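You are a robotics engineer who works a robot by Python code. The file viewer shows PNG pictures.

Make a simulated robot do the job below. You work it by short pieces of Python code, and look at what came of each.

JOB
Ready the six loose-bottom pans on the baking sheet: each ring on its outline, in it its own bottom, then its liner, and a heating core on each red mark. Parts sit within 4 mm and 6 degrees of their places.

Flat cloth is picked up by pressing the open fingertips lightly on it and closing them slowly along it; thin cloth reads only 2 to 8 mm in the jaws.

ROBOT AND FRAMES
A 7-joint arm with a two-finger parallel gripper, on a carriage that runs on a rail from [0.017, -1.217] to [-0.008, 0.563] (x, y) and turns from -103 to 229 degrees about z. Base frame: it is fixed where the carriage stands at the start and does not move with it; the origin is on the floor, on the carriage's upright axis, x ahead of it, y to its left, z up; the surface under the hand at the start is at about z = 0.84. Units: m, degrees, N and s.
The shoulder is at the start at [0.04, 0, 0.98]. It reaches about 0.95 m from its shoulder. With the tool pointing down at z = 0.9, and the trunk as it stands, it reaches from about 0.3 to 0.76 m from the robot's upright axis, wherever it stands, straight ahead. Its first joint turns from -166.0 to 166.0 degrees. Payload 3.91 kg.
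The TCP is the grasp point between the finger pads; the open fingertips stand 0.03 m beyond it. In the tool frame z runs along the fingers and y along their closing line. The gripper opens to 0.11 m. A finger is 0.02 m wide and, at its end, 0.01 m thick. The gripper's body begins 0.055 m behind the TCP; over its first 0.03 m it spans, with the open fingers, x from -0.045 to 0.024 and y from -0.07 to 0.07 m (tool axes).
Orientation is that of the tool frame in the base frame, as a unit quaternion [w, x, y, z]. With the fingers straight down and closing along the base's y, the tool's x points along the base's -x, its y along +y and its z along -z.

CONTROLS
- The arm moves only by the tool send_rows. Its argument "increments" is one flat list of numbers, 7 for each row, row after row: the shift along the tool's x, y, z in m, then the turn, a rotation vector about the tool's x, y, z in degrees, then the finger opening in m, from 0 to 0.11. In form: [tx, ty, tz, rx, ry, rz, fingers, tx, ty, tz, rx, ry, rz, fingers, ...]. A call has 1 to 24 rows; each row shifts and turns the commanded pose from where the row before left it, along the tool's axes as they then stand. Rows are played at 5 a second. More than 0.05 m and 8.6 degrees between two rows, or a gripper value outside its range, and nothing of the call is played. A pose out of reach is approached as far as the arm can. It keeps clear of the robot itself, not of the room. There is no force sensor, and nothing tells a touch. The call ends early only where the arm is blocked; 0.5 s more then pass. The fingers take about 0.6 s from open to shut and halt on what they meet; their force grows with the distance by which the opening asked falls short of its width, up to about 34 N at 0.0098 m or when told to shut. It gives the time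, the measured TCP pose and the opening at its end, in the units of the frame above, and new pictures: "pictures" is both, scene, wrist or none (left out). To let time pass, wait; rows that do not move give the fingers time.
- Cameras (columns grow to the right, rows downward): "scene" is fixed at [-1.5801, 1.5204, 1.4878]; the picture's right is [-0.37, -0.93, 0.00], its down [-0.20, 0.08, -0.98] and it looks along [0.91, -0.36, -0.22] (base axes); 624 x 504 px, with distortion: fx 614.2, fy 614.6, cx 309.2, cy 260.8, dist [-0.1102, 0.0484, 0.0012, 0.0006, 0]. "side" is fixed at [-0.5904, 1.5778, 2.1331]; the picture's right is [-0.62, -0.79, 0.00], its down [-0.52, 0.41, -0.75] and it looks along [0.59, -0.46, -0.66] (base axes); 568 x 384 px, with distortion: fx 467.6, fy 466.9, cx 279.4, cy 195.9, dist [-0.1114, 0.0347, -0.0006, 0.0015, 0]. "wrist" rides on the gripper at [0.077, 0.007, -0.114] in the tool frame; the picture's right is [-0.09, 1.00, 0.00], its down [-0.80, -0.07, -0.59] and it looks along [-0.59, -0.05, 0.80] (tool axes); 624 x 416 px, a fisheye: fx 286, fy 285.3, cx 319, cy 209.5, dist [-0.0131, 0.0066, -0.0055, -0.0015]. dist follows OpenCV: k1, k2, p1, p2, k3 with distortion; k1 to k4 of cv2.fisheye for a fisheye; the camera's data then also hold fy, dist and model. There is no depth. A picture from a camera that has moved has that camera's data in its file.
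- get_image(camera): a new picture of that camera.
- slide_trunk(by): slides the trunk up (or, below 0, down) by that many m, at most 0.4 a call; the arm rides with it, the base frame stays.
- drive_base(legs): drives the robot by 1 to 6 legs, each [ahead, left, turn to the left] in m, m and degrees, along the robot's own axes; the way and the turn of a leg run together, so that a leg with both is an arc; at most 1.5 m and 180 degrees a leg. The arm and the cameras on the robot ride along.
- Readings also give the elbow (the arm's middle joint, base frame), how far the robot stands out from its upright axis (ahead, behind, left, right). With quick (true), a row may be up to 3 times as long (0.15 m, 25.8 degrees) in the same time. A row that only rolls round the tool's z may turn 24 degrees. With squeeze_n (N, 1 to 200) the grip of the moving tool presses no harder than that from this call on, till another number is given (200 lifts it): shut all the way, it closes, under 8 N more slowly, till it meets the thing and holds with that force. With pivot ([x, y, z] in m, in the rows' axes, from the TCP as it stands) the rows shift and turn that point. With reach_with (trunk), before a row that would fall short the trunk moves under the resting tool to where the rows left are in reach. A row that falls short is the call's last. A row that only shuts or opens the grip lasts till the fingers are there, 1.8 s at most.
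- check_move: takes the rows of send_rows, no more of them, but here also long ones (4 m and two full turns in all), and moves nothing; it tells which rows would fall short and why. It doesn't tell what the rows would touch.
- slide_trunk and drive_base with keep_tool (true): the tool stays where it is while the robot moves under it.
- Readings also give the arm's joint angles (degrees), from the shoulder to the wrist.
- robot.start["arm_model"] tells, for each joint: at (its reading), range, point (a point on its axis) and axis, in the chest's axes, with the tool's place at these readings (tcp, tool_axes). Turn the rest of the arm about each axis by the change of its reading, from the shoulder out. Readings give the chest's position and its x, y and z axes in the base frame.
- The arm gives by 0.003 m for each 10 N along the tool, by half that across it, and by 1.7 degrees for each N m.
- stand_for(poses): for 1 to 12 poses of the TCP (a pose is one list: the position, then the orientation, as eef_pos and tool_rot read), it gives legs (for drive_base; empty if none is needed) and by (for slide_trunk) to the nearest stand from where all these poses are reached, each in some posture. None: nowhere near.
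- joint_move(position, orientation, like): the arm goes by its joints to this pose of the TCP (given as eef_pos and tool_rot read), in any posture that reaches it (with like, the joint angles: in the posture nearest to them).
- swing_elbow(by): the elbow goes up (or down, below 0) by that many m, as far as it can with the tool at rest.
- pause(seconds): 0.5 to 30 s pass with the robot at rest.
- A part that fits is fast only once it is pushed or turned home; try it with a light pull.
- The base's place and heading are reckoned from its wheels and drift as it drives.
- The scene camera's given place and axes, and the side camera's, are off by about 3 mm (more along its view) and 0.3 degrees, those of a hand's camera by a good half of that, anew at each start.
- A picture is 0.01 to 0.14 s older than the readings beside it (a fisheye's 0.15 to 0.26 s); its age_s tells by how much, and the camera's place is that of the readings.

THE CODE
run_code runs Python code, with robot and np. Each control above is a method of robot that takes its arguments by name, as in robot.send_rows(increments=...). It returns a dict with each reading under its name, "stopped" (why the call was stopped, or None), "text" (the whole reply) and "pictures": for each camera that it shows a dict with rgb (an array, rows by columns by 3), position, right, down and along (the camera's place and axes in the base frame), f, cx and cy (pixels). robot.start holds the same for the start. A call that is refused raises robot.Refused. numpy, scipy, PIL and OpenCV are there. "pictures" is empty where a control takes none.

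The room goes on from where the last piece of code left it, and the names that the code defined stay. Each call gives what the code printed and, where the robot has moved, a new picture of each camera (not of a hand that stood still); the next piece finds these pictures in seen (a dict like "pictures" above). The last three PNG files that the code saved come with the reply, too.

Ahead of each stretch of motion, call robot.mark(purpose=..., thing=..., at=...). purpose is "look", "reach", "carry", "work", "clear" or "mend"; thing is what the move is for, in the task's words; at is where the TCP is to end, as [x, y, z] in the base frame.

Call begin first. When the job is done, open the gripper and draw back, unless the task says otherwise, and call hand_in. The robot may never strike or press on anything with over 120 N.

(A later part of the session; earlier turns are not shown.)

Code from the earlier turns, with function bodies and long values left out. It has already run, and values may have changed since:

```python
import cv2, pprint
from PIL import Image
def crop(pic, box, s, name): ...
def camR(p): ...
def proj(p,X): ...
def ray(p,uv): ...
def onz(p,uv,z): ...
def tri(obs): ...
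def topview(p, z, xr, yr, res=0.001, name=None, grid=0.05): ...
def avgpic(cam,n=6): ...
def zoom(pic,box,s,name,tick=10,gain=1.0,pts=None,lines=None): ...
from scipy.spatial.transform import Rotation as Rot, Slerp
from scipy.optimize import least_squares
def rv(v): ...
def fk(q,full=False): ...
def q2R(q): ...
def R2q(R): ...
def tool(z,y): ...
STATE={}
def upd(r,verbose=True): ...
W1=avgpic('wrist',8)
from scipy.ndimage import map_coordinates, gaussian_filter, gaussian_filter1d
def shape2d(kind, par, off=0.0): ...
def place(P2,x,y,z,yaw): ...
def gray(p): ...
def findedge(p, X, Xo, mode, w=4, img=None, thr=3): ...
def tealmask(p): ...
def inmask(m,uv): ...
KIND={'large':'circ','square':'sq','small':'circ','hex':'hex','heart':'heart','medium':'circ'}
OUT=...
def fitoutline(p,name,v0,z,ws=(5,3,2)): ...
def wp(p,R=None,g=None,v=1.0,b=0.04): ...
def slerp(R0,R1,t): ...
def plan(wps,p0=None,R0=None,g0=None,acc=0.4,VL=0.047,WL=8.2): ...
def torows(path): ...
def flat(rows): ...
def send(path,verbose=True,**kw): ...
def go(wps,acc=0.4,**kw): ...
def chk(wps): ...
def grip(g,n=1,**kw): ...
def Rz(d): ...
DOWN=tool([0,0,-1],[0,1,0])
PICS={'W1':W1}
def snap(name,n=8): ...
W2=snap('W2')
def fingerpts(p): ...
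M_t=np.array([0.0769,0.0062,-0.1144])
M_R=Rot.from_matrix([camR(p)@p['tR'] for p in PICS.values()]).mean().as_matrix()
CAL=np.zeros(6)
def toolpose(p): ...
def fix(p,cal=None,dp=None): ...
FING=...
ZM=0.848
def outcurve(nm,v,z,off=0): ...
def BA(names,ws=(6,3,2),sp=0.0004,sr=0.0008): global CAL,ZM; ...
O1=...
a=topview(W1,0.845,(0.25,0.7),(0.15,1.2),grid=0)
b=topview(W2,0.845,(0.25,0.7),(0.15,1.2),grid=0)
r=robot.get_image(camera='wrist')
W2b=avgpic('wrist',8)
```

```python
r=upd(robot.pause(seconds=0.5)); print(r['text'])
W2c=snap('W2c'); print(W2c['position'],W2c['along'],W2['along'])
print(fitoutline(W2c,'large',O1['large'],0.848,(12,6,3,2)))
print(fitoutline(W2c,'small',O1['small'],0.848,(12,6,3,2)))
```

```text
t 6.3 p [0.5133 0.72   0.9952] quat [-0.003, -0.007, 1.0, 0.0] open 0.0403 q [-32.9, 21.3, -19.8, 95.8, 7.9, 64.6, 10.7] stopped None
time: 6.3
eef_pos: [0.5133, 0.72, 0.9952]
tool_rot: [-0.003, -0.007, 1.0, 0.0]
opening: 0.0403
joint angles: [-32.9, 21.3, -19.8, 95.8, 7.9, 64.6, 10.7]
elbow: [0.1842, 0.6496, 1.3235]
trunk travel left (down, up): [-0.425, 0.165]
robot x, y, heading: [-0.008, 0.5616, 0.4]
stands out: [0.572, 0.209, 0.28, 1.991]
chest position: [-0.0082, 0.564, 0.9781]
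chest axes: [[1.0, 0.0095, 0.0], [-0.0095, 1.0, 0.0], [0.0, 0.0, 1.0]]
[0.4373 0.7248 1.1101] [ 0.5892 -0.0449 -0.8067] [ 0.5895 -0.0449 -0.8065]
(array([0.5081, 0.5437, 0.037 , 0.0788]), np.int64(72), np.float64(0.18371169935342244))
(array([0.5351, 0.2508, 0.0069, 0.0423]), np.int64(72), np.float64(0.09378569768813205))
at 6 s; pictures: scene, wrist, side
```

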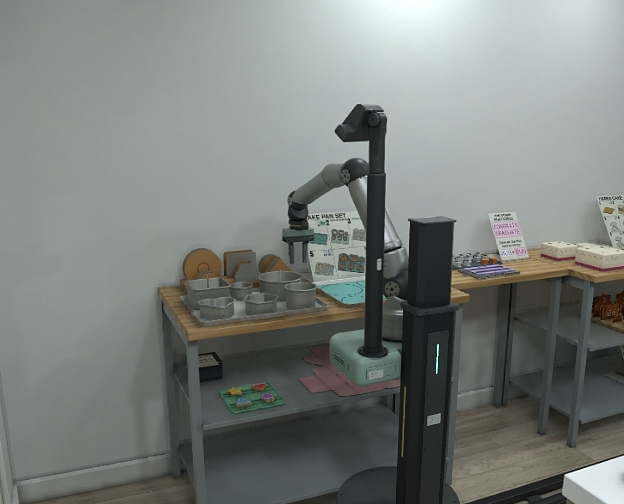

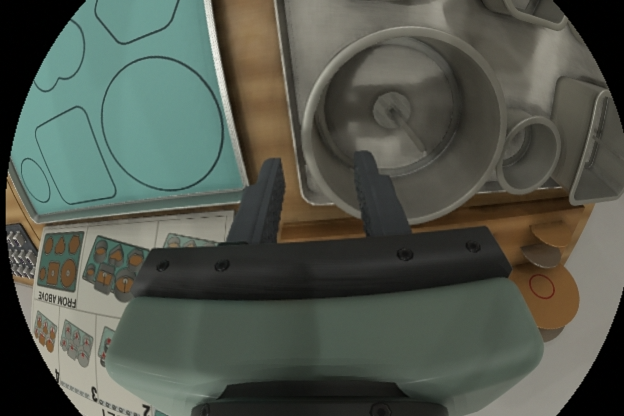

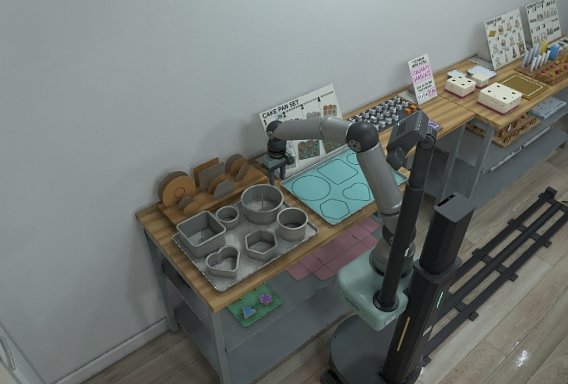

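```python
def snap(name,n=8,wait=True):
    if wait: upd(robot.pause(seconds=0.5),False)
    p=avgpic('wrist',n);p['tp']=STATE['p'].copy();p['tR']=STATE['R'].copy();p['open']=STATE['open'];p['q']=STATE['q'].copy();PICS[name]=p;return p
W1['sig']=np.array([0.001,0.02,0.0005,0.001,0.001,0.003])
def BA(names,ws=(6,3,2),sp=0.0004,sr=0.0008,verbose=True):
    global CAL,ZM
    keys=list(OUT); ln=np.cumsum([0]+[len(OUT[k]) for k in keys])
    def unpack(x): return x[:6],x[6],{k:x[7+ln[i]:7+ln[i+1]] for i,k in enumerate(keys)},x[7+ln[-1]:].reshape(-1,6)
    x=np.r_[CAL,ZM,np.concatenate([OUT[k] for k in keys]),np.concatenate([PICS[n].get('dp',np.zeros(6)) for n in names])]
    masks={n:tealmask(PICS[n]) for n in names}; SG=np.array([PICS[n].get('sig',[sp]*3+[sr]*3) for n in names])
    for w in ws:
        cal,z,O,dp=unpack(x); obs=[]
        for i,n in enumerate(names):
            q=fix(PICS[n],cal,dp[i])
            for k in keys:
                if k in PICS[n].get('skip',()): continue
                e,nn,ok,b=findedge(q,outcurve(k,O[k],z),outcurve(k,O[k],z,0.001),'dark',w,thr=6); ok&=inmask(masks[n],e)
                if ok.sum()>8: obs.append((i,k,e,nn,ok))
        def res(x):
            cal,z,O,dp=unpack(x); Q=[fix(PICS[n],cal,dp[i]) for i,n in enumerate(names)]; C={k:outcurve(k,O[k],z) for k in keys}
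            r=[((proj(Q[i],C[k])-e)*nn).sum(1)[ok]/0.4 for i,k,e,nn,ok in obs]
            for n,T,uv in FING:
                q=fix(PICS[n],cal); r.append((proj(q,q['t']+q['R']@np.array(T))-uv)/0.7)
            r+= [cal[:3]/0.002,cal[3:]/0.003,(dp/SG).ravel(),np.array([O[k][2] for k in('large','small','medium')])*100]
            return np.concatenate(r)
        s=least_squares(res,x,loss='soft_l1',f_scale=2,x_scale=0.001,max_nfev=12); x=s.x
    CAL,ZM,O,dp=unpack(x); OUT.update(O)
    for i,n in enumerate(names): PICS[n]['dp']=dp[i].copy()
    sd=np.sqrt(np.diag(np.linalg.pinv(s.jac.T@s.jac)))
    print('cal mm',CAL[:3]*1e3,'deg',np.degrees(CAL[3:]),'sd',sd[:3]*1e3,'ZM',round(ZM,4),round(sd[6],4),'rms',np.sqrt(np.mean(s.fun**2))*0.4)
    for k in keys: print(k,OUT[k])
    if verbose:
        for n,d in zip(names,dp): print(n,np.round(np.r_[d[:3]*1e3,np.degrees(d[3:])],2))
CAL=np.zeros(6);ZM=0.848
for k in OUT: OUT[k]=np.array(O1[k])+np.r_[0.002,-0.0095,np.zeros(len(O1[k])-2)]
W1['dp']=np.array([0,-0.0095,0,0,0,0.]);W2.pop('dp',None)
BA(['W1','W2c'])
# ring model: bead = tube of radius rb round the centre line
RING={k:dict(par=OUT[k][3:].copy(),H=0.076 if k in('large','square','medium') else 0.051) for k in OUT}
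def beadcurves(q,nm,pose,off,rb,Rm=None):
    P2,N2=shape2d(KIND[nm],RING[nm]['par'],off)
    if Rm is None: Rm=rv(np.array([0,0,pose[3]]))
    X=np.c_[P2,np.zeros(len(P2))]@Rm.T+pose[:3]; N=np.c_[N2,np.zeros(len(P2))]@Rm.T; T=np.cross(Rm[:,2],N)
    v=X-q['position']; m=np.cross(v,T); m/=np.linalg.norm(m,axis=1)[:,None]; m*=np.sign((m*N).sum(1))[:,None]
    return X+m*rb,X-m*rb,X,m
def handmask(p,g=None,margin=0.002):
    q=fix(p);g=p['open'] if g is None else g; m=np.zeros((416,624),np.uint8)
    for sy in(1,-1):
        for z0,z1,t0,t1 in((0.031,0.004,0.010,0.011),(0.006,-0.06,0.016,0.024)):
            T=[[sx*(0.01+margin),sy*(g/2+e),z] for sx in(1,-1) for z,t in((z0,t0),(z1,t1)) for e in(-margin,t+margin)]
            cv2.fillConvexPoly(m,cv2.convexHull(np.round(proj(q,q['t']+np.array(T)@q['R'].T)).astype(np.int32)),1)
    cv2.fillPoly(m,[np.array([[128,416],[100,350],[128,280],[140,243],[320,235],[500,222],[515,245],[515,275],[548,345],[520,416]],np.int32)],1)
    yy,xx=np.mgrid[:416,:624]; m[np.hypot(xx-319,yy-209.5)>305]=1
    return m==0
def fitring(names,nm,x0,free=(0,1,2,3,4,5),ws=(8,4,2),show=None,box=None,sig=None):
    # x = cx,cy,z(bead centre),yaw,off,rb
    x=np.array(x0,float);free=list(free);Q=[fix(PICS[n]) for n in names];Ms=[handmask(PICS[n]) for n in names]
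    for w in ws:
        obs=[]
        for q,m in zip(Q,Ms):
            o,i,c,mm=beadcurves(q,nm,x[:4],x[4],x[5])
            for j,(cv_,md) in enumerate(((o,'down'),(i,'up'))):
                e,n,ok,b=findedge(q,cv_,cv_+mm*0.001,md,w,thr=2.5); ok&=inmask(m,e); obs.append((q,j,e,n,ok))
        def res(u):
            y=x.copy();y[free]=u
            return np.concatenate([((proj(q,beadcurves(q,nm,y[:4],y[4],y[5])[j])-e)*n).sum(1)[ok] for q,j,e,n,ok in obs]+[(y-x0)*[5,5,20,1,20,20]])
        s=least_squares(res,x[free],loss='cauchy',f_scale=0.5,x_scale=0.001);x[free]=s.x
    print(nm,x,'n',len(s.fun),'inl',(abs(s.fun)<0.7).sum(),'med',np.median(abs(s.fun)).round(2))
    if show:
        q=Q[-1];o,i,c,mm=beadcurves(q,nm,x[:4],x[4],x[5]);uv=proj(q,np.vstack([o,i]));lo=np.clip(uv.min(0)-15,0,None).astype(int);hi=np.minimum(uv.max(0)+15,[624,416]).astype(int)
        zoom(q,(*lo,*hi),max(2,int(800/max(hi-lo))),show,tick=20,gain=1.3,pts=uv)
    return x
print(tri([(fix(W1),(311.3,238)),(fix(W2c),(425,151.5))]),tri([(fix(W1),(313,201.5)),(fix(W2c),(391.8,109.5))]))
xl=fitring(['W1','W2c'],'large',[0.517,0.792,0.919,0,-0.001,0.003],free=(0,1,2,4,5),show='a.png')
```

```text
cal mm [ 0.298  -0.2091  1.3615] deg [-0.4521 -0.0197  0.0099] sd [0.5527 0.3913 1.0037] ZM 0.8406 0.0017 rms 0.08137875206590887
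large [0.509  0.5427 0.     0.0799]
square [0.5216 0.3775 0.0179 0.0675 0.0182]
small [ 0.5354  0.2491 -0.      0.0424]
hex [0.3525 0.5544 0.0198 0.054  0.0188]
heart [0.3779 0.409  0.0184 0.0369 0.0242 0.0562 0.0177]
medium [ 0.365   0.2652 -0.      0.0551]
W1 [  0.26 -11.82   0.09  -0.01  -0.03   0.06]
W2c [-0.04  0.   -0.06  0.02  0.01 -0.  ]
(array([0.5156, 0.79  , 0.9434]), [array([0.1, 0.1]), array([-0.3, -0.3])]) (array([0.5172, 0.7917, 0.8407]), [array([0.1, 0.1]), array([-0.2, -0.2])])
Traceback (most recent call last):
  File "code15", line 75, in <module>
    xl=fitring(['W1','W2c'],'large',[0.517,0.792,0.919,0,-0.001,0.003],free=(0,1,2,4,5),show='a.png')
  File "code15", line 58, in fitring
    x=np.array(x0,float);free=list(free);Q=[fix(PICS[n]) for n in names];Ms=[handmask(PICS[n]) for n in names]
                                                                             ~~~~~~~~^^^^^^^^^
  File "code15", line 48, in handmask
    q=fix(p);g=p['open'] if g is None else g; m=np.zeros((416,624),np.uint8)
               ~^^^^^^^^
KeyError: 'open'
at 6 s; pictures: none, as the robot has not moved
```

```python
W1['open']=0.11
xl=fitring(['W1','W2c'],'large',[0.517,0.792,0.917,0,-0.001,0.003],free=(0,1,2,4,5),show='a.png')
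xs=fitring(['W1','W2c'],'small',[0.545,0.93,0.892,0,-0.001,0.003],free=(0,1,2,4,5),ws=(10,6,3,2),show='b.png')
```

```text
large [0.5173 0.791  0.9164 0.     0.     0.0032] n 198 inl 162 med 0.35
small [ 0.5462  0.9349  0.8923  0.     -0.0004  0.0032] n 208 inl 169 med 0.4
at 6 s; pictures: a.png, b.png
```

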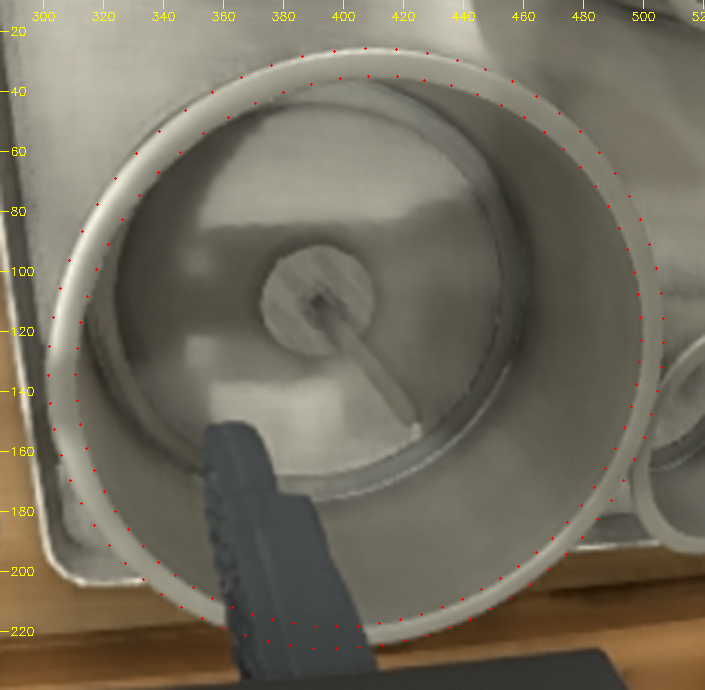

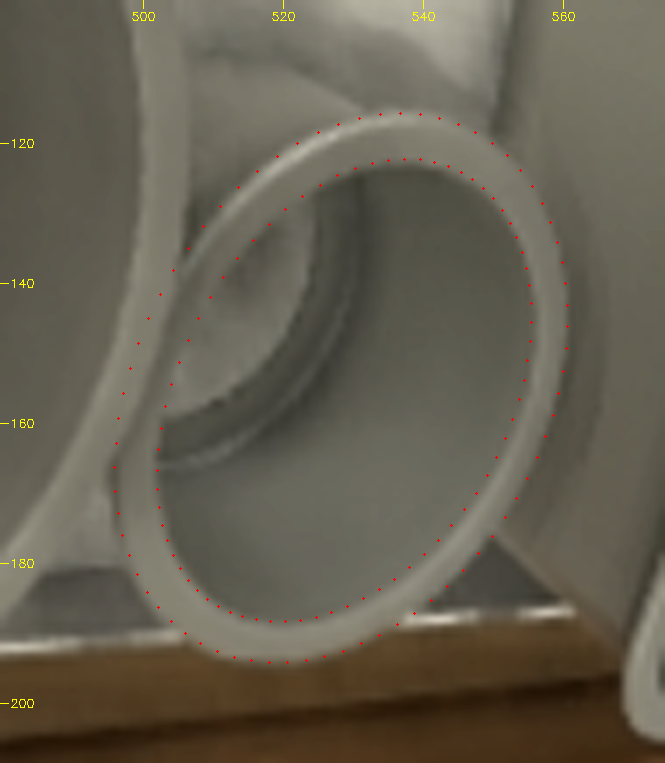

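```python
def cur():
    # best estimate of the present tool pose
    return STATE['p'],STATE['R']
RL=Rz(1)@DOWN
robot.mark(purpose='reach',thing='large round ring',at=[0.5173,0.7115,0.913])
go([wp([0.5173,0.7115,0.96],RL,0.032,b=0.02),wp([0.5173,0.7115,0.913],RL,0.032,v=0.6)])
grip(0.0)
G1=snap('G1',wait=False)
zoom(G1,(150,0,624,260),2,'a.png',tick=50,gain=1.3)
```

```text
rows 4 t 7.6 p [0.5167 0.7122 0.913 ] err mm [-0.6  0.7  0. ] deg [ 0.23 -0.34  0.03] open 0.0319 q [-32.3, 26.6, -20.4, 102.2, 11.6, 52.9, 6.3]
grip 0.0 -> 0.0076 t 8.1 p [0.517  0.7121 0.913 ] None
at 8 s; pictures: scene, wrist, side, a.png
```

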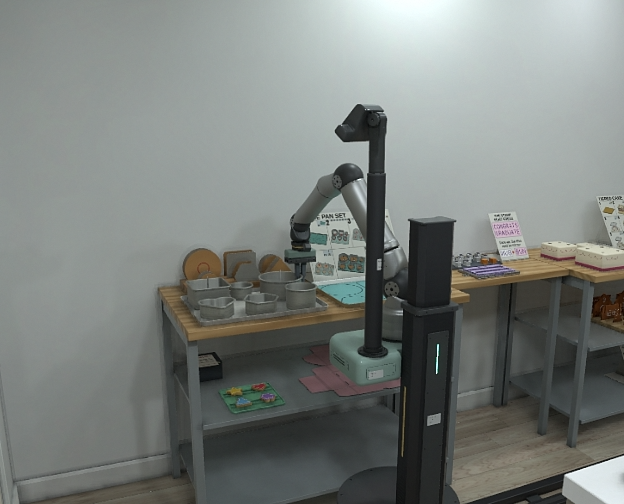

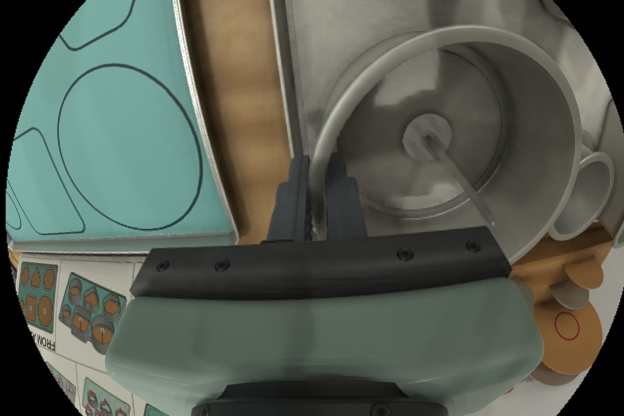

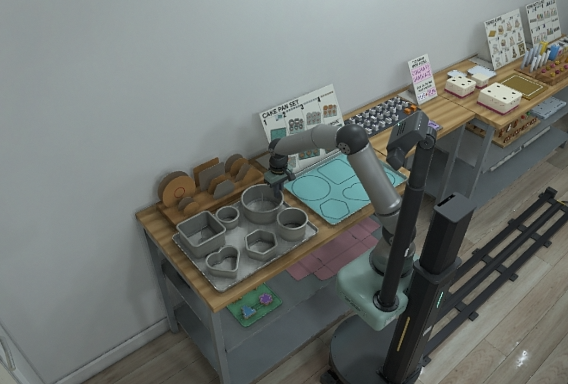

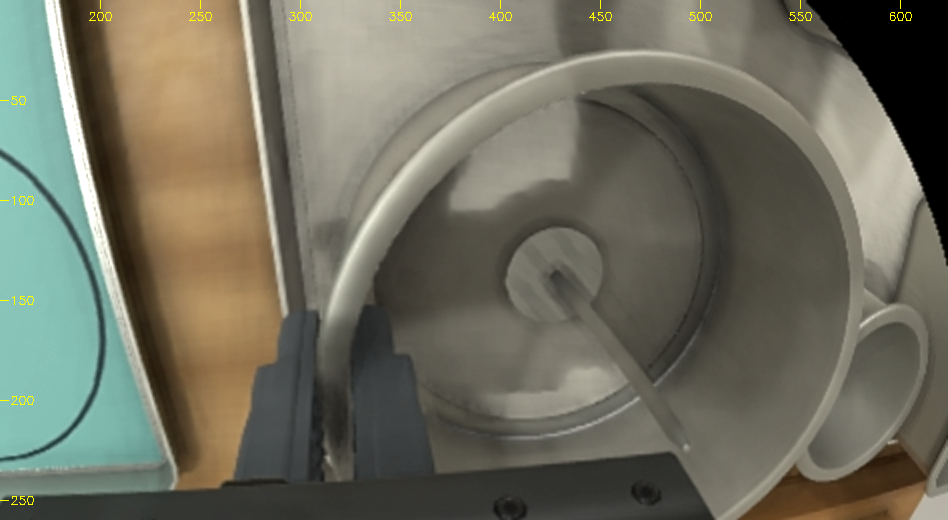

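```python
robot.mark(purpose='carry',thing='large round ring',at=[0.509,0.4637,0.913])
go([wp([0.5173,0.7115,1.06],RL,b=0.025,v=0.8),wp([0.509,0.4637,1.05],RL,b=0.07),wp([0.509,0.4637,0.952],RL,v=0.8)])
G2=snap('G2')
zoom(G2,(0,0,624,300),2,'a.png',tick=50,gain=1.2)
```

```text
rows 13 t 11.2 p [0.5097 0.4649 0.9514] err mm [ 0.7  1.2 -0.6] deg [-0.46 -0.    0.15] open 0.0075 q [-11.0, 22.5, -29.0, 103.1, 12.3, 57.5, -23.4]
at 12 s; pictures: scene, wrist, side, a.png
```

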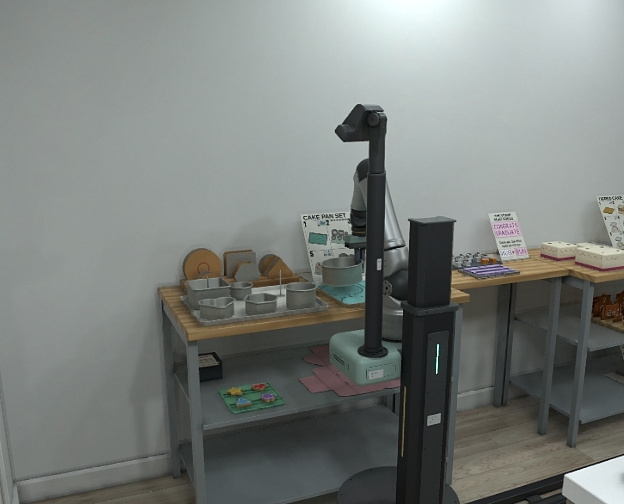

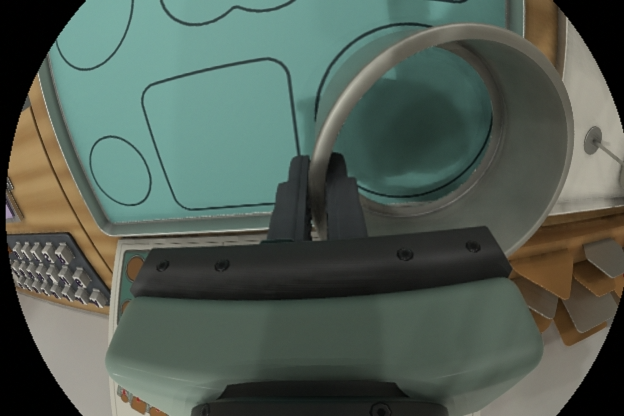

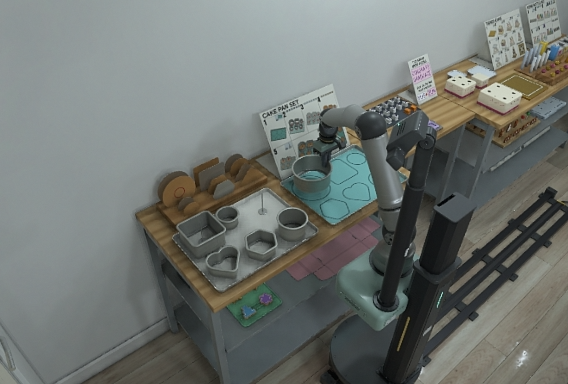

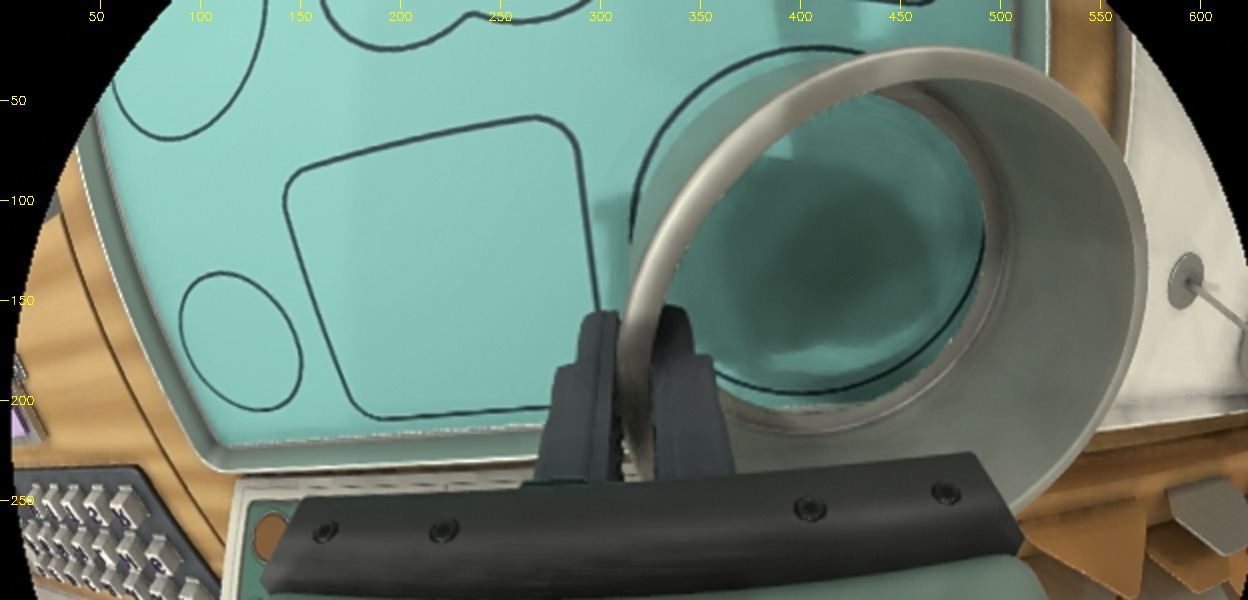

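```python
def tealmask(p):
    im=gaussian_filter(p['rgb'].astype(np.float32),(1,1,0)); m=((im[...,1]-im[...,0])>0.17*im[...,1])&(im[...,1]>70)
    m=cv2.morphologyEx(m.astype(np.uint8),cv2.MORPH_CLOSE,np.ones((9,9),np.uint8)); return cv2.erode(m,np.ones((5,5),np.uint8))>0
BA(['W1','W2c','G1','G2'])
def fitring6(names,nm,x0,free=(0,1,2,3,6,7),ws=(10,6,3,2),show=None,modes=('abs','abs'),extra=None):
    # x = cx,cy,z(bead centre),yaw,off,rb,tiltx,tilty
    x0=np.array(x0,float);x=x0.copy();free=[f for f in free if not(f==3 and KIND[nm]=='circ')];Q=[fix(PICS[n]) for n in names];Ms=[handmask(PICS[n]) for n in names]
    if extra is not None: Ms=[m&extra for m in Ms]
    def C(q,y): return beadcurves(q,nm,y[:4],y[4],y[5],rv(np.array([y[6],y[7],0]))@rv(np.array([0,0,y[3]])))
    for w in ws:
        obs=[]
        for q,m in zip(Q,Ms):
            o,i,c,mm=C(q,x)
            for j,cv_ in enumerate((o,i)):
                e,n,ok,b=findedge(q,cv_,cv_+mm*0.001,modes[j],w,thr=2.5); ok&=inmask(m,e); obs.append((q,j,e,n,ok))
        def res(u):
            y=x.copy();y[free]=u
            return np.concatenate([((proj(q,C(q,y)[j])-e)*n).sum(1)[ok] for q,j,e,n,ok in obs]+[(y-x0)*[5,5,20,1,20,20,1,1]])
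        s=least_squares(res,x[free],loss='cauchy',f_scale=0.7,x_scale=0.001);x[free]=s.x
    print(nm,x[:3],'yaw',np.degrees(x[3]).round(2),'off,rb',x[4:6],'tilt',np.degrees(x[6:]).round(2),'n',len(s.fun),'inl',(abs(s.fun)<0.8).sum(),'med',np.median(abs(s.fun)).round(2))
    if show:
        q=Q[-1];o,i,c,mm=C(q,x);uv=proj(q,np.vstack([o,i]));lo=np.clip(uv.min(0)-15,0,None).astype(int);hi=np.minimum(uv.max(0)+15,[624,416]).astype(int)
        zoom(q,(*lo,*hi),max(2,int(700/max(hi-lo))),show,tick=20,gain=1.2,pts=uv)
    return x
xl=fitring6(['W1','W2c','G1'],'large',[0.5173,0.791,0.9164,0,0,0.0032,0,0],free=(0,1,2,4,5),ws=(4,2),show='a.png')
x0=xl.copy();x0[:3]+=fix(G2)['t']-fix(G1)['t'];x0[2]-=0.003;x0[6]=-0.05
xh=fitring6(['G2'],'large',x0,show='b.png')
print(fix(G1)['t'],fix(G2)['t'],G1['tp'],G2['tp'])
```

```text
cal mm [0.4477 0.1726 1.3721] deg [-0.356  -0.0667  0.1234] sd [0.5347 0.3208 1.0053] ZM 0.8398 0.0012 rms 0.12846127513815098
large [0.5088 0.5426 0.     0.0802]
square [0.521  0.3766 0.014  0.0679 0.018 ]
small [ 0.5346  0.2471 -0.0001  0.0427]
hex [0.3517 0.5548 0.017  0.0542 0.0189]
heart [0.3768 0.4085 0.0167 0.0371 0.0243 0.0565 0.0177]
medium [ 0.3636  0.2641 -0.0001  0.0555]
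W1 [-0.2  -9.72  0.22 -0.01  0.01 -0.01]
W2c [-0.13  0.71 -0.16  0.05  0.02 -0.04]
G1 [ 0.03 -0.82  0.88 -0.13  0.    0.01]
G2 [ 0.13  0.04 -0.82  0.07 -0.04  0.02]
large [0.5178 0.7919 0.9152] yaw 0.0 off,rb [0.0005 0.0033] tilt [0. 0.] n 286 inl 201 med 0.45
large [0.5103 0.5434 0.9488] yaw 0.0 off,rb [0.0005 0.0033] tilt [-4.49  0.93] n 74 inl 64 med 0.31
[0.5167 0.7122 0.914 ] [0.5104 0.4646 0.9517] [0.517  0.7121 0.913 ] [0.5099 0.4647 0.9518]
at 12 s; pictures: a.png, b.png
```

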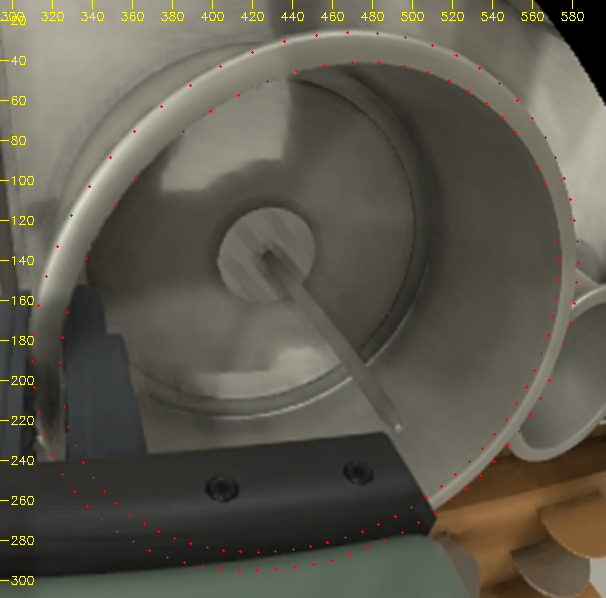

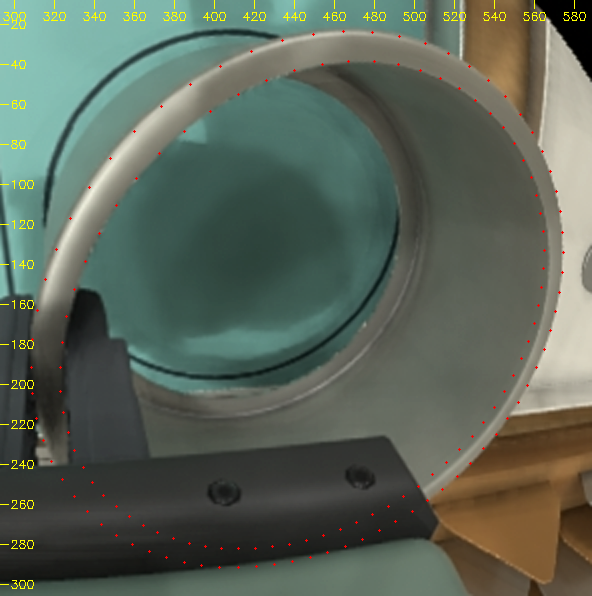

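```python
def sync(p):
    q=fix(p);STATE['p']=q['t'].copy();STATE['R']=q['R'].copy()
def ringT(x): return x[:3].copy(),rv(np.array([x[6],x[7],0]))@rv(np.array([0,0,x[3]]))
def handfor(p,obj,tgt,free_yaw=False):
    q=fix(p);(po,Ro),(pt,Rt)=obj,tgt
    dR=Rt@Ro.T
    return pt+dR@(q['t']-po),dR@q['R']
pt,Rt=handfor(G2,ringT(xh),(np.array([OUT['large'][0],OUT['large'][1],0.9158]),np.eye(3)))
print(pt,Rt)
sync(G2)
go([wp(pt+[0,0,0.015],Rt,v=0.5,b=0.008),wp(pt,Rt,v=0.25)])
G3=snap('G3')
x3=fitring6(['G3'],'large',[OUT['large'][0],OUT['large'][1],0.9158,0,0.0005,0.0033,0,0],show='a.png')
print(fitoutline(fix(G3),'square',OUT['square'],ZM))
```

```text
[0.5088 0.4638 0.9125] [[-0.9996 -0.0224  0.0152]
 [-0.0212  0.9973  0.071 ]
 [-0.0167  0.0706 -0.9974]]
rows 3 t 12.7 p [0.5109 0.4634 0.9135] err mm [ 2.1 -0.4  1. ] deg [ 0.18 -0.23  0.  ] open 0.0075 q [-6.5, 25.2, -25.9, 105.7, 19.0, 53.2, -29.7]
large [0.5104 0.5428 0.9181] yaw 0.0 off,rb [0.0005 0.0033] tilt [-0.36 -0.03] n 72 inl 66 med 0.28
(array([0.5231, 0.3757, 0.0158, 0.0687, 0.0181]), np.int64(61), np.float64(0.17668259930632915))
at 13 s; pictures: scene, wrist, side, a.png
```

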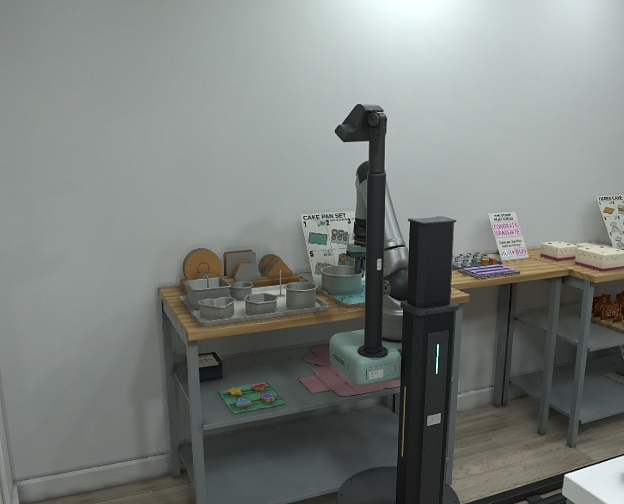

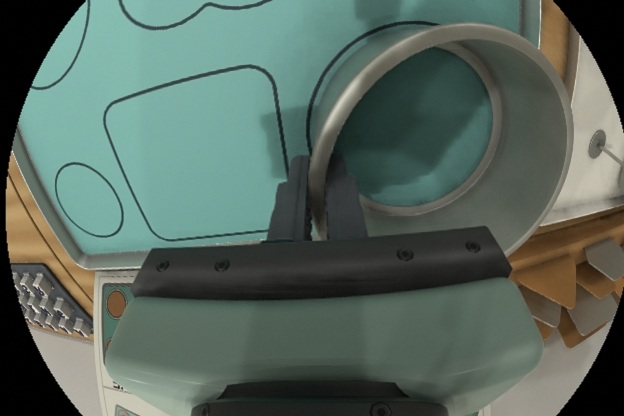

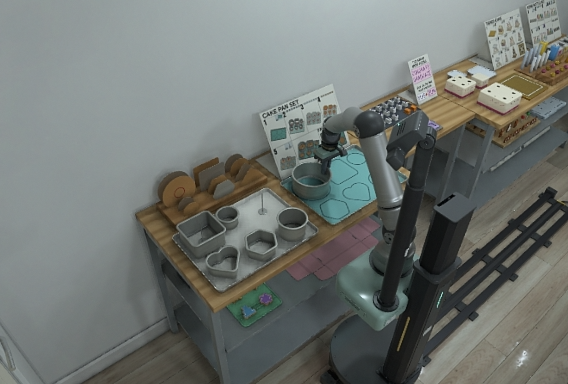

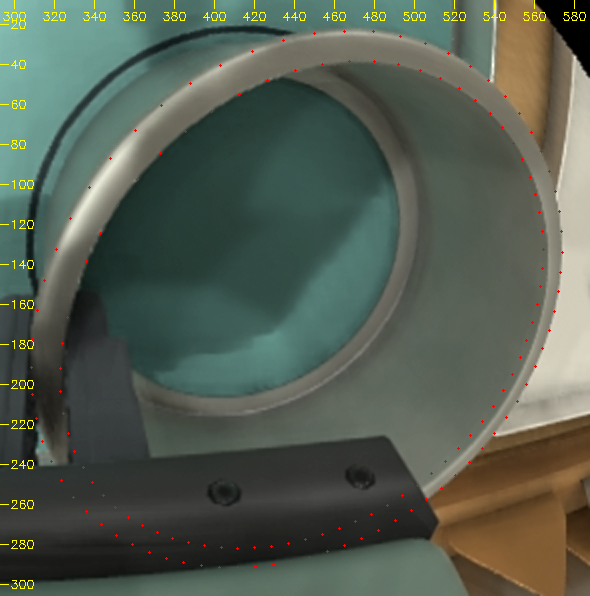

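```python
def register(p,ws=(6,3,2),sp=0.0015,sr=0.003,skip=(),verbose=True):
    dp=np.zeros(6);m=tealmask(p);SG=np.array([sp]*3+[sr]*3);C={k:outcurve(k,OUT[k],ZM) for k in OUT if k not in skip}
    for w in ws:
        q=fix(p,None,dp);obs=[]
        for k in C:
            e,nn,ok,b=findedge(q,C[k],outcurve(k,OUT[k],ZM,0.001),'dark',w,thr=8); ok&=inmask(m,e)
            if ok.sum()>5: obs.append((k,e,nn,ok))
        def res(d):
            q=fix(p,None,d);return np.concatenate([((proj(q,C[k])-e)*nn).sum(1)[ok]/0.4 for k,e,nn,ok in obs]+[d/SG])
        s=least_squares(res,dp,loss='cauchy',f_scale=1.5,x_scale=0.001);dp=s.x
    p['dp']=dp
    if verbose: print('reg',np.round(np.r_[dp[:3]*1e3,np.degrees(dp[3:])],2),[(k,int(ok.sum())) for k,e,nn,ok in obs],'med',np.median(abs(s.fun)).round(2)*0.4)
    return dp
register(G3)
x3=fitring6(['G3'],'large',x3);print((x3[:2]-OUT['large'][:2])*1e3)
q=fix(G3)
c=np.r_[OUT['large'][:2],0]
pts=np.vstack([place(shape2d('circ',[r])[0],c[0],c[1],ZM+z,0) for r,z in((0.0775,0),(0.0762,0.002),(0.0682,0.002))])
zoom(G3,(295,10,520,230),5,'a.png',tick=20,gain=1.3,pts=proj(q,pts))
```

```text
reg [-0.91 -0.25 -1.89  0.12 -0.02 -0.09] [('large', 17), ('square', 61), ('small', 72), ('heart', 20), ('medium', 23)] med 0.08800000000000001
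large [0.5096 0.5426 0.9164] yaw 0.0 off,rb [0.0005 0.0033] tilt [-0.23 -0.04] n 72 inl 66 med 0.26
[0.8294 0.0027]
at 13 s; pictures: a.png
```

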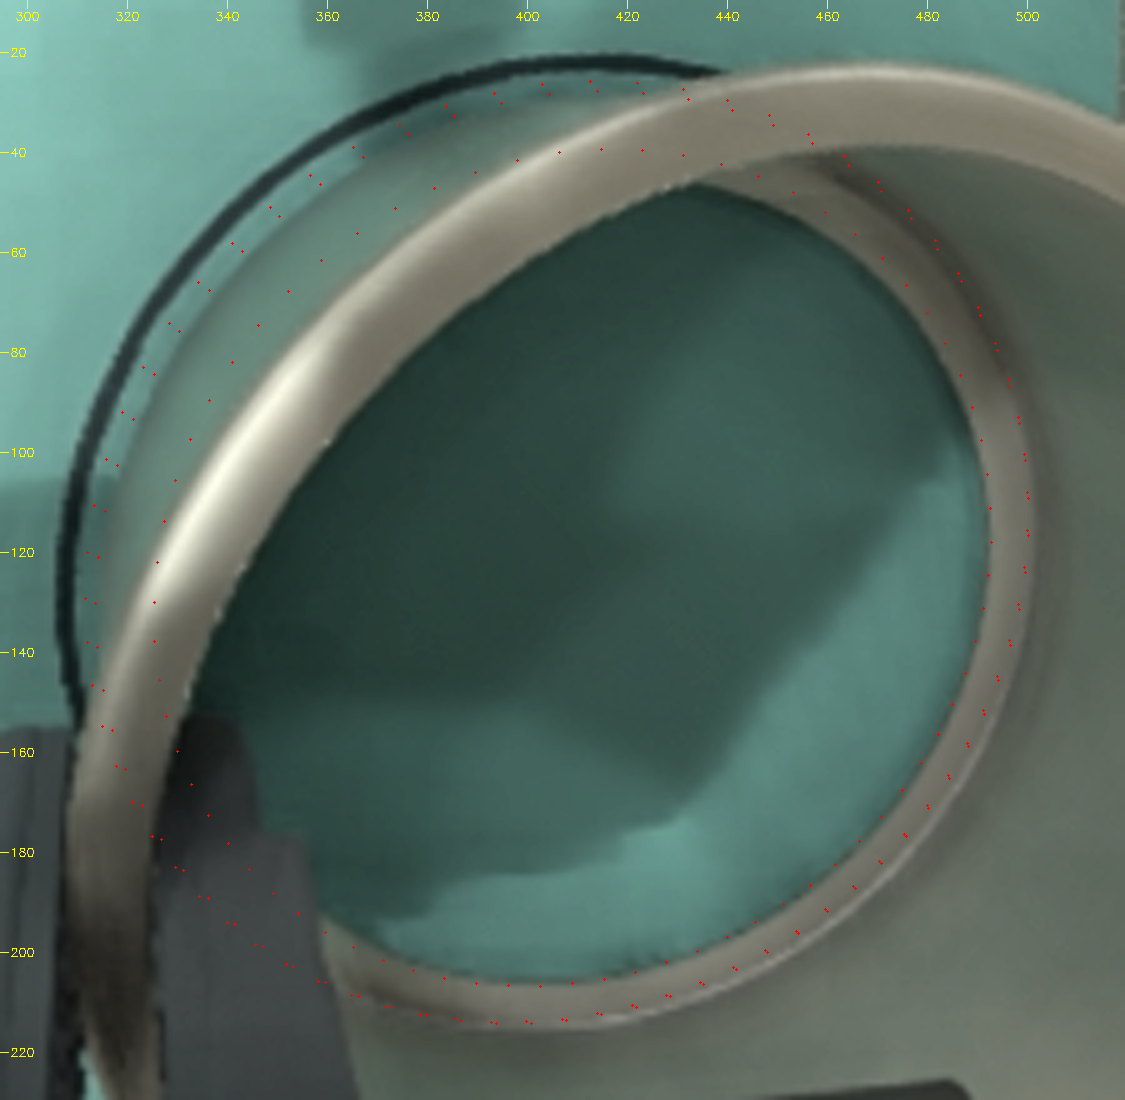

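```python
xq=fitring6(['W1','W2c'],'square',[0.527,1.067,0.9152,0.015,0.0005,0.0033,0,0],free=(0,1,3),ws=(8,5,3,2),show='b.png')
robot.mark(purpose='clear',thing='large round ring',at=list(STATE['p']+[0,0,0.08]))
grip(0.03)
RS=Rz(91)@DOWN
gp=np.array([xq[0]-0.068,xq[1]-0.001,0.913])
robot.mark(purpose='reach',thing='square ring',at=list(gp))
p=STATE['p']
go([wp(p+[0,0,0.115],RL,0.032,b=0.05),wp(gp+[0,-0.03,0.115],RS,0.032,b=0.05),wp(gp+[0,0,0.075],RS,0.032)])
G4=snap('G4')
xq=fitring6(['G4'],'square',xq,free=(0,1,2,3),ws=(8,5,3,2),show='c.png')
zoom(G4,(0,0,624,300),2,'a.png',tick=50,gain=1.2)
```

```text
square [0.5245 1.0678 0.9152] yaw 1.32 off,rb [0.0005 0.0033] tilt [0. 0.] n 93 inl 88 med 0.37
grip 0.03 -> 0.0306 t 13.7 p [0.5109 0.4632 0.9135] None
rows 18 t 17.9 p [0.4564 1.0675 0.9883] err mm [-0.1  0.7  0.3] deg [ 0.08 -0.08 -0.11] open 0.0317 q [-47.9, 45.4, 2.8, 54.7, -2.0, 79.8, -40.2]
square [0.5214 1.0676 0.9137] yaw 0.84 off,rb [0.0005 0.0033] tilt [0. 0.] n 129 inl 104 med 0.52
at 18 s; pictures: scene, wrist, side, b.png, c.png, a.png
```

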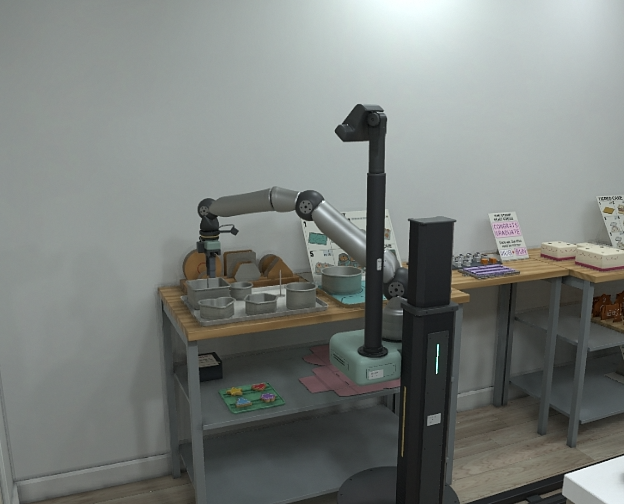

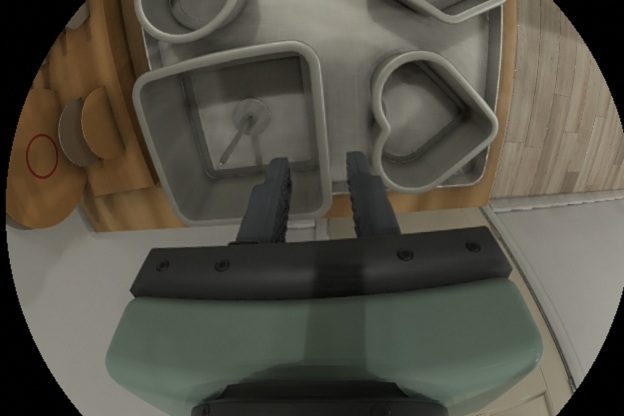

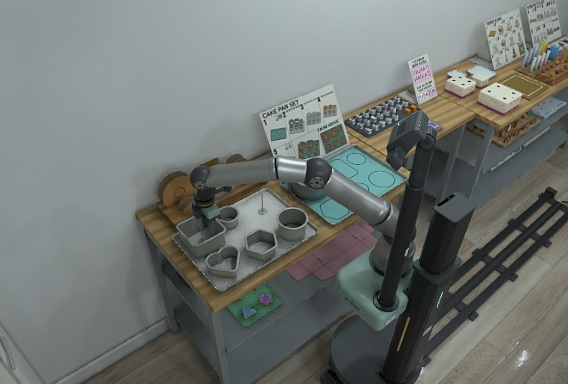

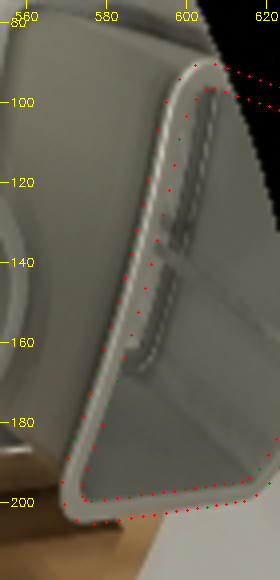

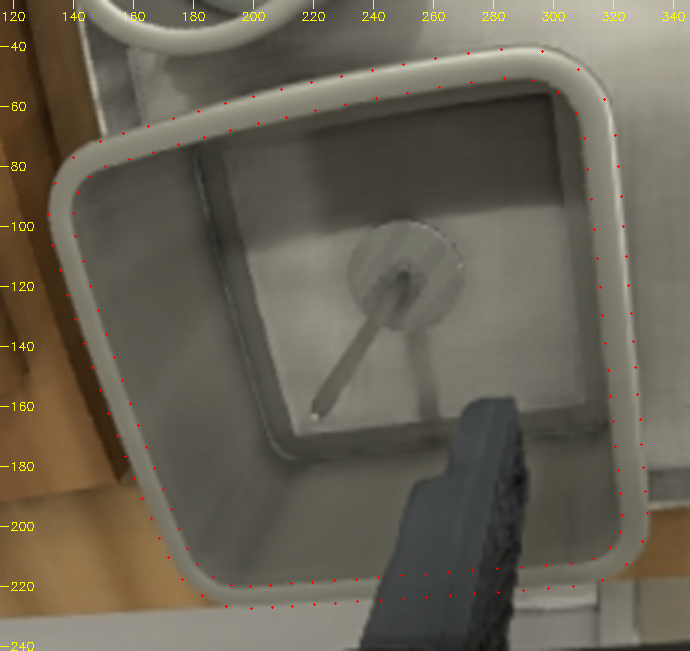

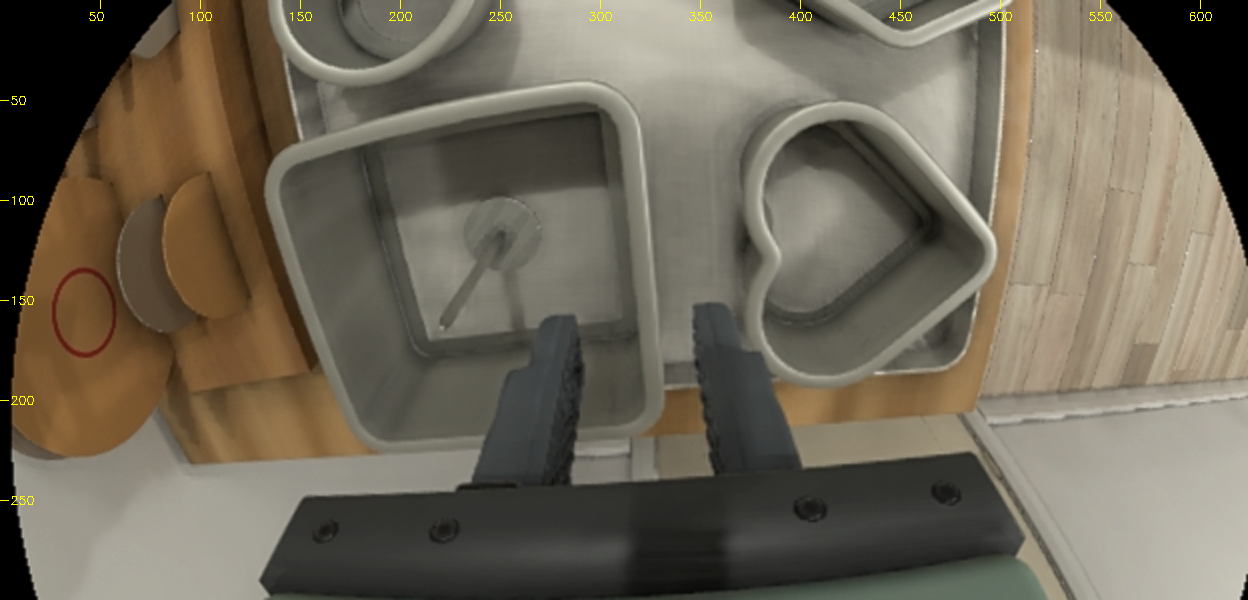

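```python
xheart=fitring6(['W1','G4'],'heart',[0.372,1.085,0.891,0.015,0.0005,0.0033,0,0],free=(0,1,2,3),ws=(12,8,5,3,2),show='b.png')
sync(G4)
gp=np.array([xq[0]-0.0677,xq[1]-0.001,0.912])
go([wp(gp+[0,0,0.045],RS,0.03,b=0.02),wp(gp,RS,0.03,v=0.6)])
grip(0.0)
tg=np.array([OUT['square'][0]-0.0677,OUT['square'][1]-0.001,0.912])
robot.mark(purpose='carry',thing='square ring',at=list(tg))
RS2=rv(np.array([0,np.radians(-3.5),0]))@RS
go([wp(gp+[0,0,0.148],RS,b=0.025,v=0.8),wp(tg+[0,0,0.135],RS2,b=0.04),wp(tg+[0,0,0.03],RS2,v=0.8)])
G5=snap('G5');register(G5)
q=fix(G5)
xh=fitring6(['G5'],'square',[q['t'][0]+0.0677,q['t'][1]+0.001,q['t'][2]+0.003,0.015,0.0005,0.0033,0,0],show='a.png')
```

```text
heart [0.3726 1.0719 0.8874] yaw 0.89 off,rb [0.0005 0.0033] tilt [0. 0.] n 250 inl 122 med 0.82
rows 4 t 19.8 p [0.4541 1.0681 0.9116] err mm [ 0.4  1.5 -0.4] deg [-0.41  0.24 -0.19] open 0.0297 q [-48.8, 47.9, 1.3, 62.3, -1.0, 70.2, -40.3]
grip 0.0 -> 0.0073 t 20.3 p [0.4542 1.0682 0.912 ] None
rows 23 t 25.4 p [0.4531 0.3735 0.9371] err mm [-0.2 -2.1 -4.9] deg [0.19 0.26 0.14] open 0.0073 q [4.9, 17.9, -24.3, 111.2, 11.7, 50.1, -126.0]
reg [ 0.2   1.33 -0.52 -0.02 -0.21 -0.06] [('square', 14), ('small', 28), ('heart', 72), ('medium', 32)] med 0.128
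square [0.5221 0.3744 0.9364] yaw 0.6 off,rb [0.0005 0.0033] tilt [-1.7  -3.01] n 74 inl 51 med 0.21
at 26 s; pictures: scene, wrist, side, b.png, a.png
```

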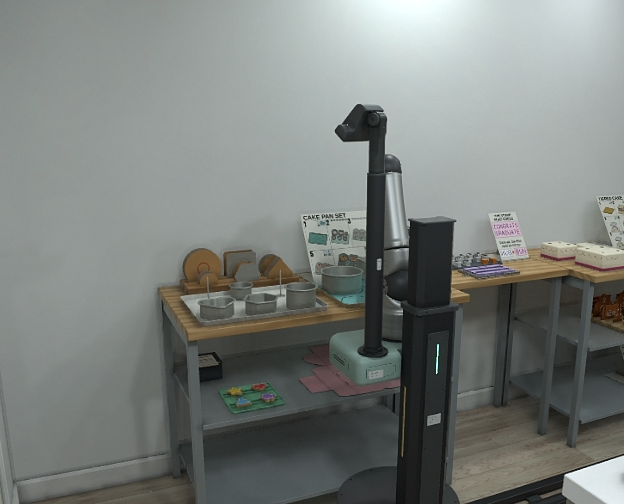

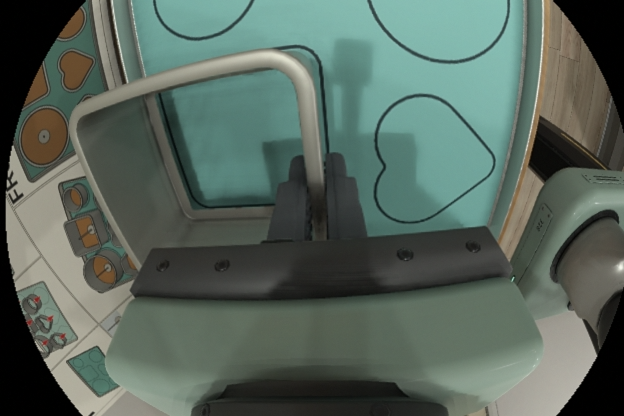

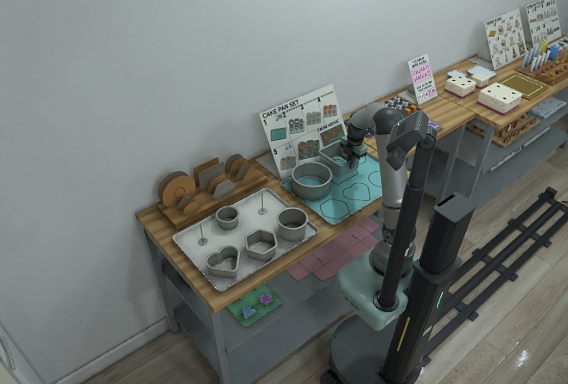

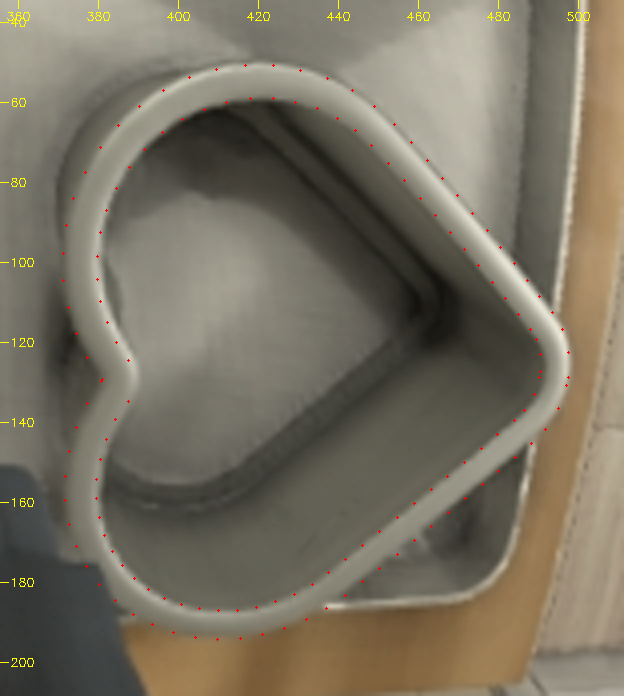

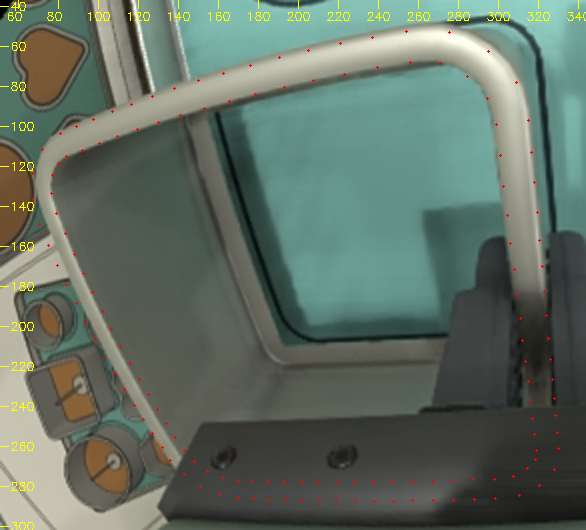

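```python
LIPOFF=-0.0125
def fitring6(names,nm,x0,free=(0,1,2,3,6,7),ws=(10,6,3,2),show=None,lip=True,verbose=True):
    x0=np.array(x0,float);x=x0.copy();free=[f for f in free if not(f==3 and KIND[nm]=='circ')];Q=[fix(PICS[n]) for n in names];Ms=[handmask(PICS[n]) for n in names]
    def C(q,y):
        Rm=rv(np.array([y[6],y[7],0]))@rv(np.array([0,0,y[3]])); o,i,c,m=beadcurves(q,nm,y[:4],y[4],y[5],Rm)
        par=RING[nm]['par'].copy()
        P2,N2=shape2d(KIND[nm],par,LIPOFF); l=np.c_[P2,np.full(len(P2),-RING[nm]['H']+0.001)]@Rm.T+y[:3]
        return o,i,l,m
    for w in ws:
        obs=[]
        for q,m in zip(Q,Ms):
            o,i,l,mm=C(q,x); mi=np.zeros(m.shape,np.uint8); cv2.fillPoly(mi,[np.round(proj(q,i)).astype(np.int32)],1); mi=cv2.erode(mi,np.ones((7,7),np.uint8))>0
            for j,cv_ in enumerate((o,i,l)[:3 if lip else 2]):
                if j==2:
                    im=q['rgb'].astype(np.float32); img=gaussian_filter((im[...,1]-im[...,0])/(im[...,1]+10)*150,0.7)
                    e,n,ok,b=findedge(q,cv_,cv_+mm*0.001,'down',w,img=img,thr=4); ok&=inmask(mi,e)
                else: e,n,ok,b=findedge(q,cv_,cv_+mm*0.001,'abs',w,thr=2.5)
                ok&=inmask(m,e); obs.append((q,j,e,n,ok))
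        def res(u):
            y=x.copy();y[free]=u
            return np.concatenate([((proj(q,C(q,y)[j])-e)*n).sum(1)[ok] for q,j,e,n,ok in obs]+[(y-x0)*[5,5,20,1,20,20,1,1]])
        s=least_squares(res,x[free],loss='cauchy',f_scale=0.7,x_scale=0.001);x[free]=s.x
    if verbose: print(nm,x[:3],'yaw',np.degrees(x[3]).round(2),'tilt',np.degrees(x[6:]).round(2),'n',len(s.fun),'inl',(abs(s.fun)<0.8).sum(),'med',np.median(abs(s.fun)).round(2))
    if show:
        q=Q[-1];o,i,l,mm=C(q,x);uv=proj(q,np.vstack([o,i,l]));lo=np.clip(uv.min(0)-15,0,None).astype(int);hi=np.minimum(uv.max(0)+15,[624,416]).astype(int)
        zoom(q,(*lo,*hi),max(2,int(750/max(hi-lo))),show,tick=20,gain=1.2,pts=uv)
    fitring6.inl=(abs(s.fun)<0.8).sum()
    return x
def fitheld(name,nm,x0,axis,show='a.png'):
    best=None
    q=fix(PICS[name])
    for t in (-4,-2,0,2,4):
        x=np.array(x0,float); d=np.radians(t)*np.array(axis,float); x[6:]+=d[:2]; x[:3]=q['t']+rv(d)@(x[:3]-q['t'])
        x=fitring6([name],nm,x,ws=(6,4,2),verbose=False)
        if best is None or fitring6.inl>best[0]: best=(fitring6.inl,x)
    return fitring6([name],nm,best[1],ws=(3,2),show=show)
xh=fitheld('G5','square',[q['t'][0]+0.0677,q['t'][1]+0.001,q['t'][2]+0.003,0.015,0.0005,0.0033,0,0],[0,1,0])
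# commanded-pose tracking
CMD={'p':STATE['p'].copy(),'R':STATE['R'].copy()}
def go(wps,acc=0.4,**kw):
    r=send(plan(wps,p0=CMD['p'],R0=CMD['R'],acc=acc),**kw)
    if r['stopped']: CMD['p']=STATE['p'].copy();CMD['R']=STATE['R'].copy()
    else:
        CMD['p']=STATE['cp']+0.25*(STATE['p']-STATE['cp']);CMD['R']=slerp(STATE['cR'],STATE['R'],0.25)
    return r
def tocmd(pic,pt,Rt):
    # target given in the frame of the registered picture -> commanded pose
    q=fix(pic);return CMD['p']+(pt-q['t']),Rt@q['R'].T@CMD['R']
```

```text
square [0.5225 0.3754 0.9305] yaw 1.16 tilt [ 1.48 -2.43] n 107 inl 87 med 0.34
at 26 s; pictures: a.png
```

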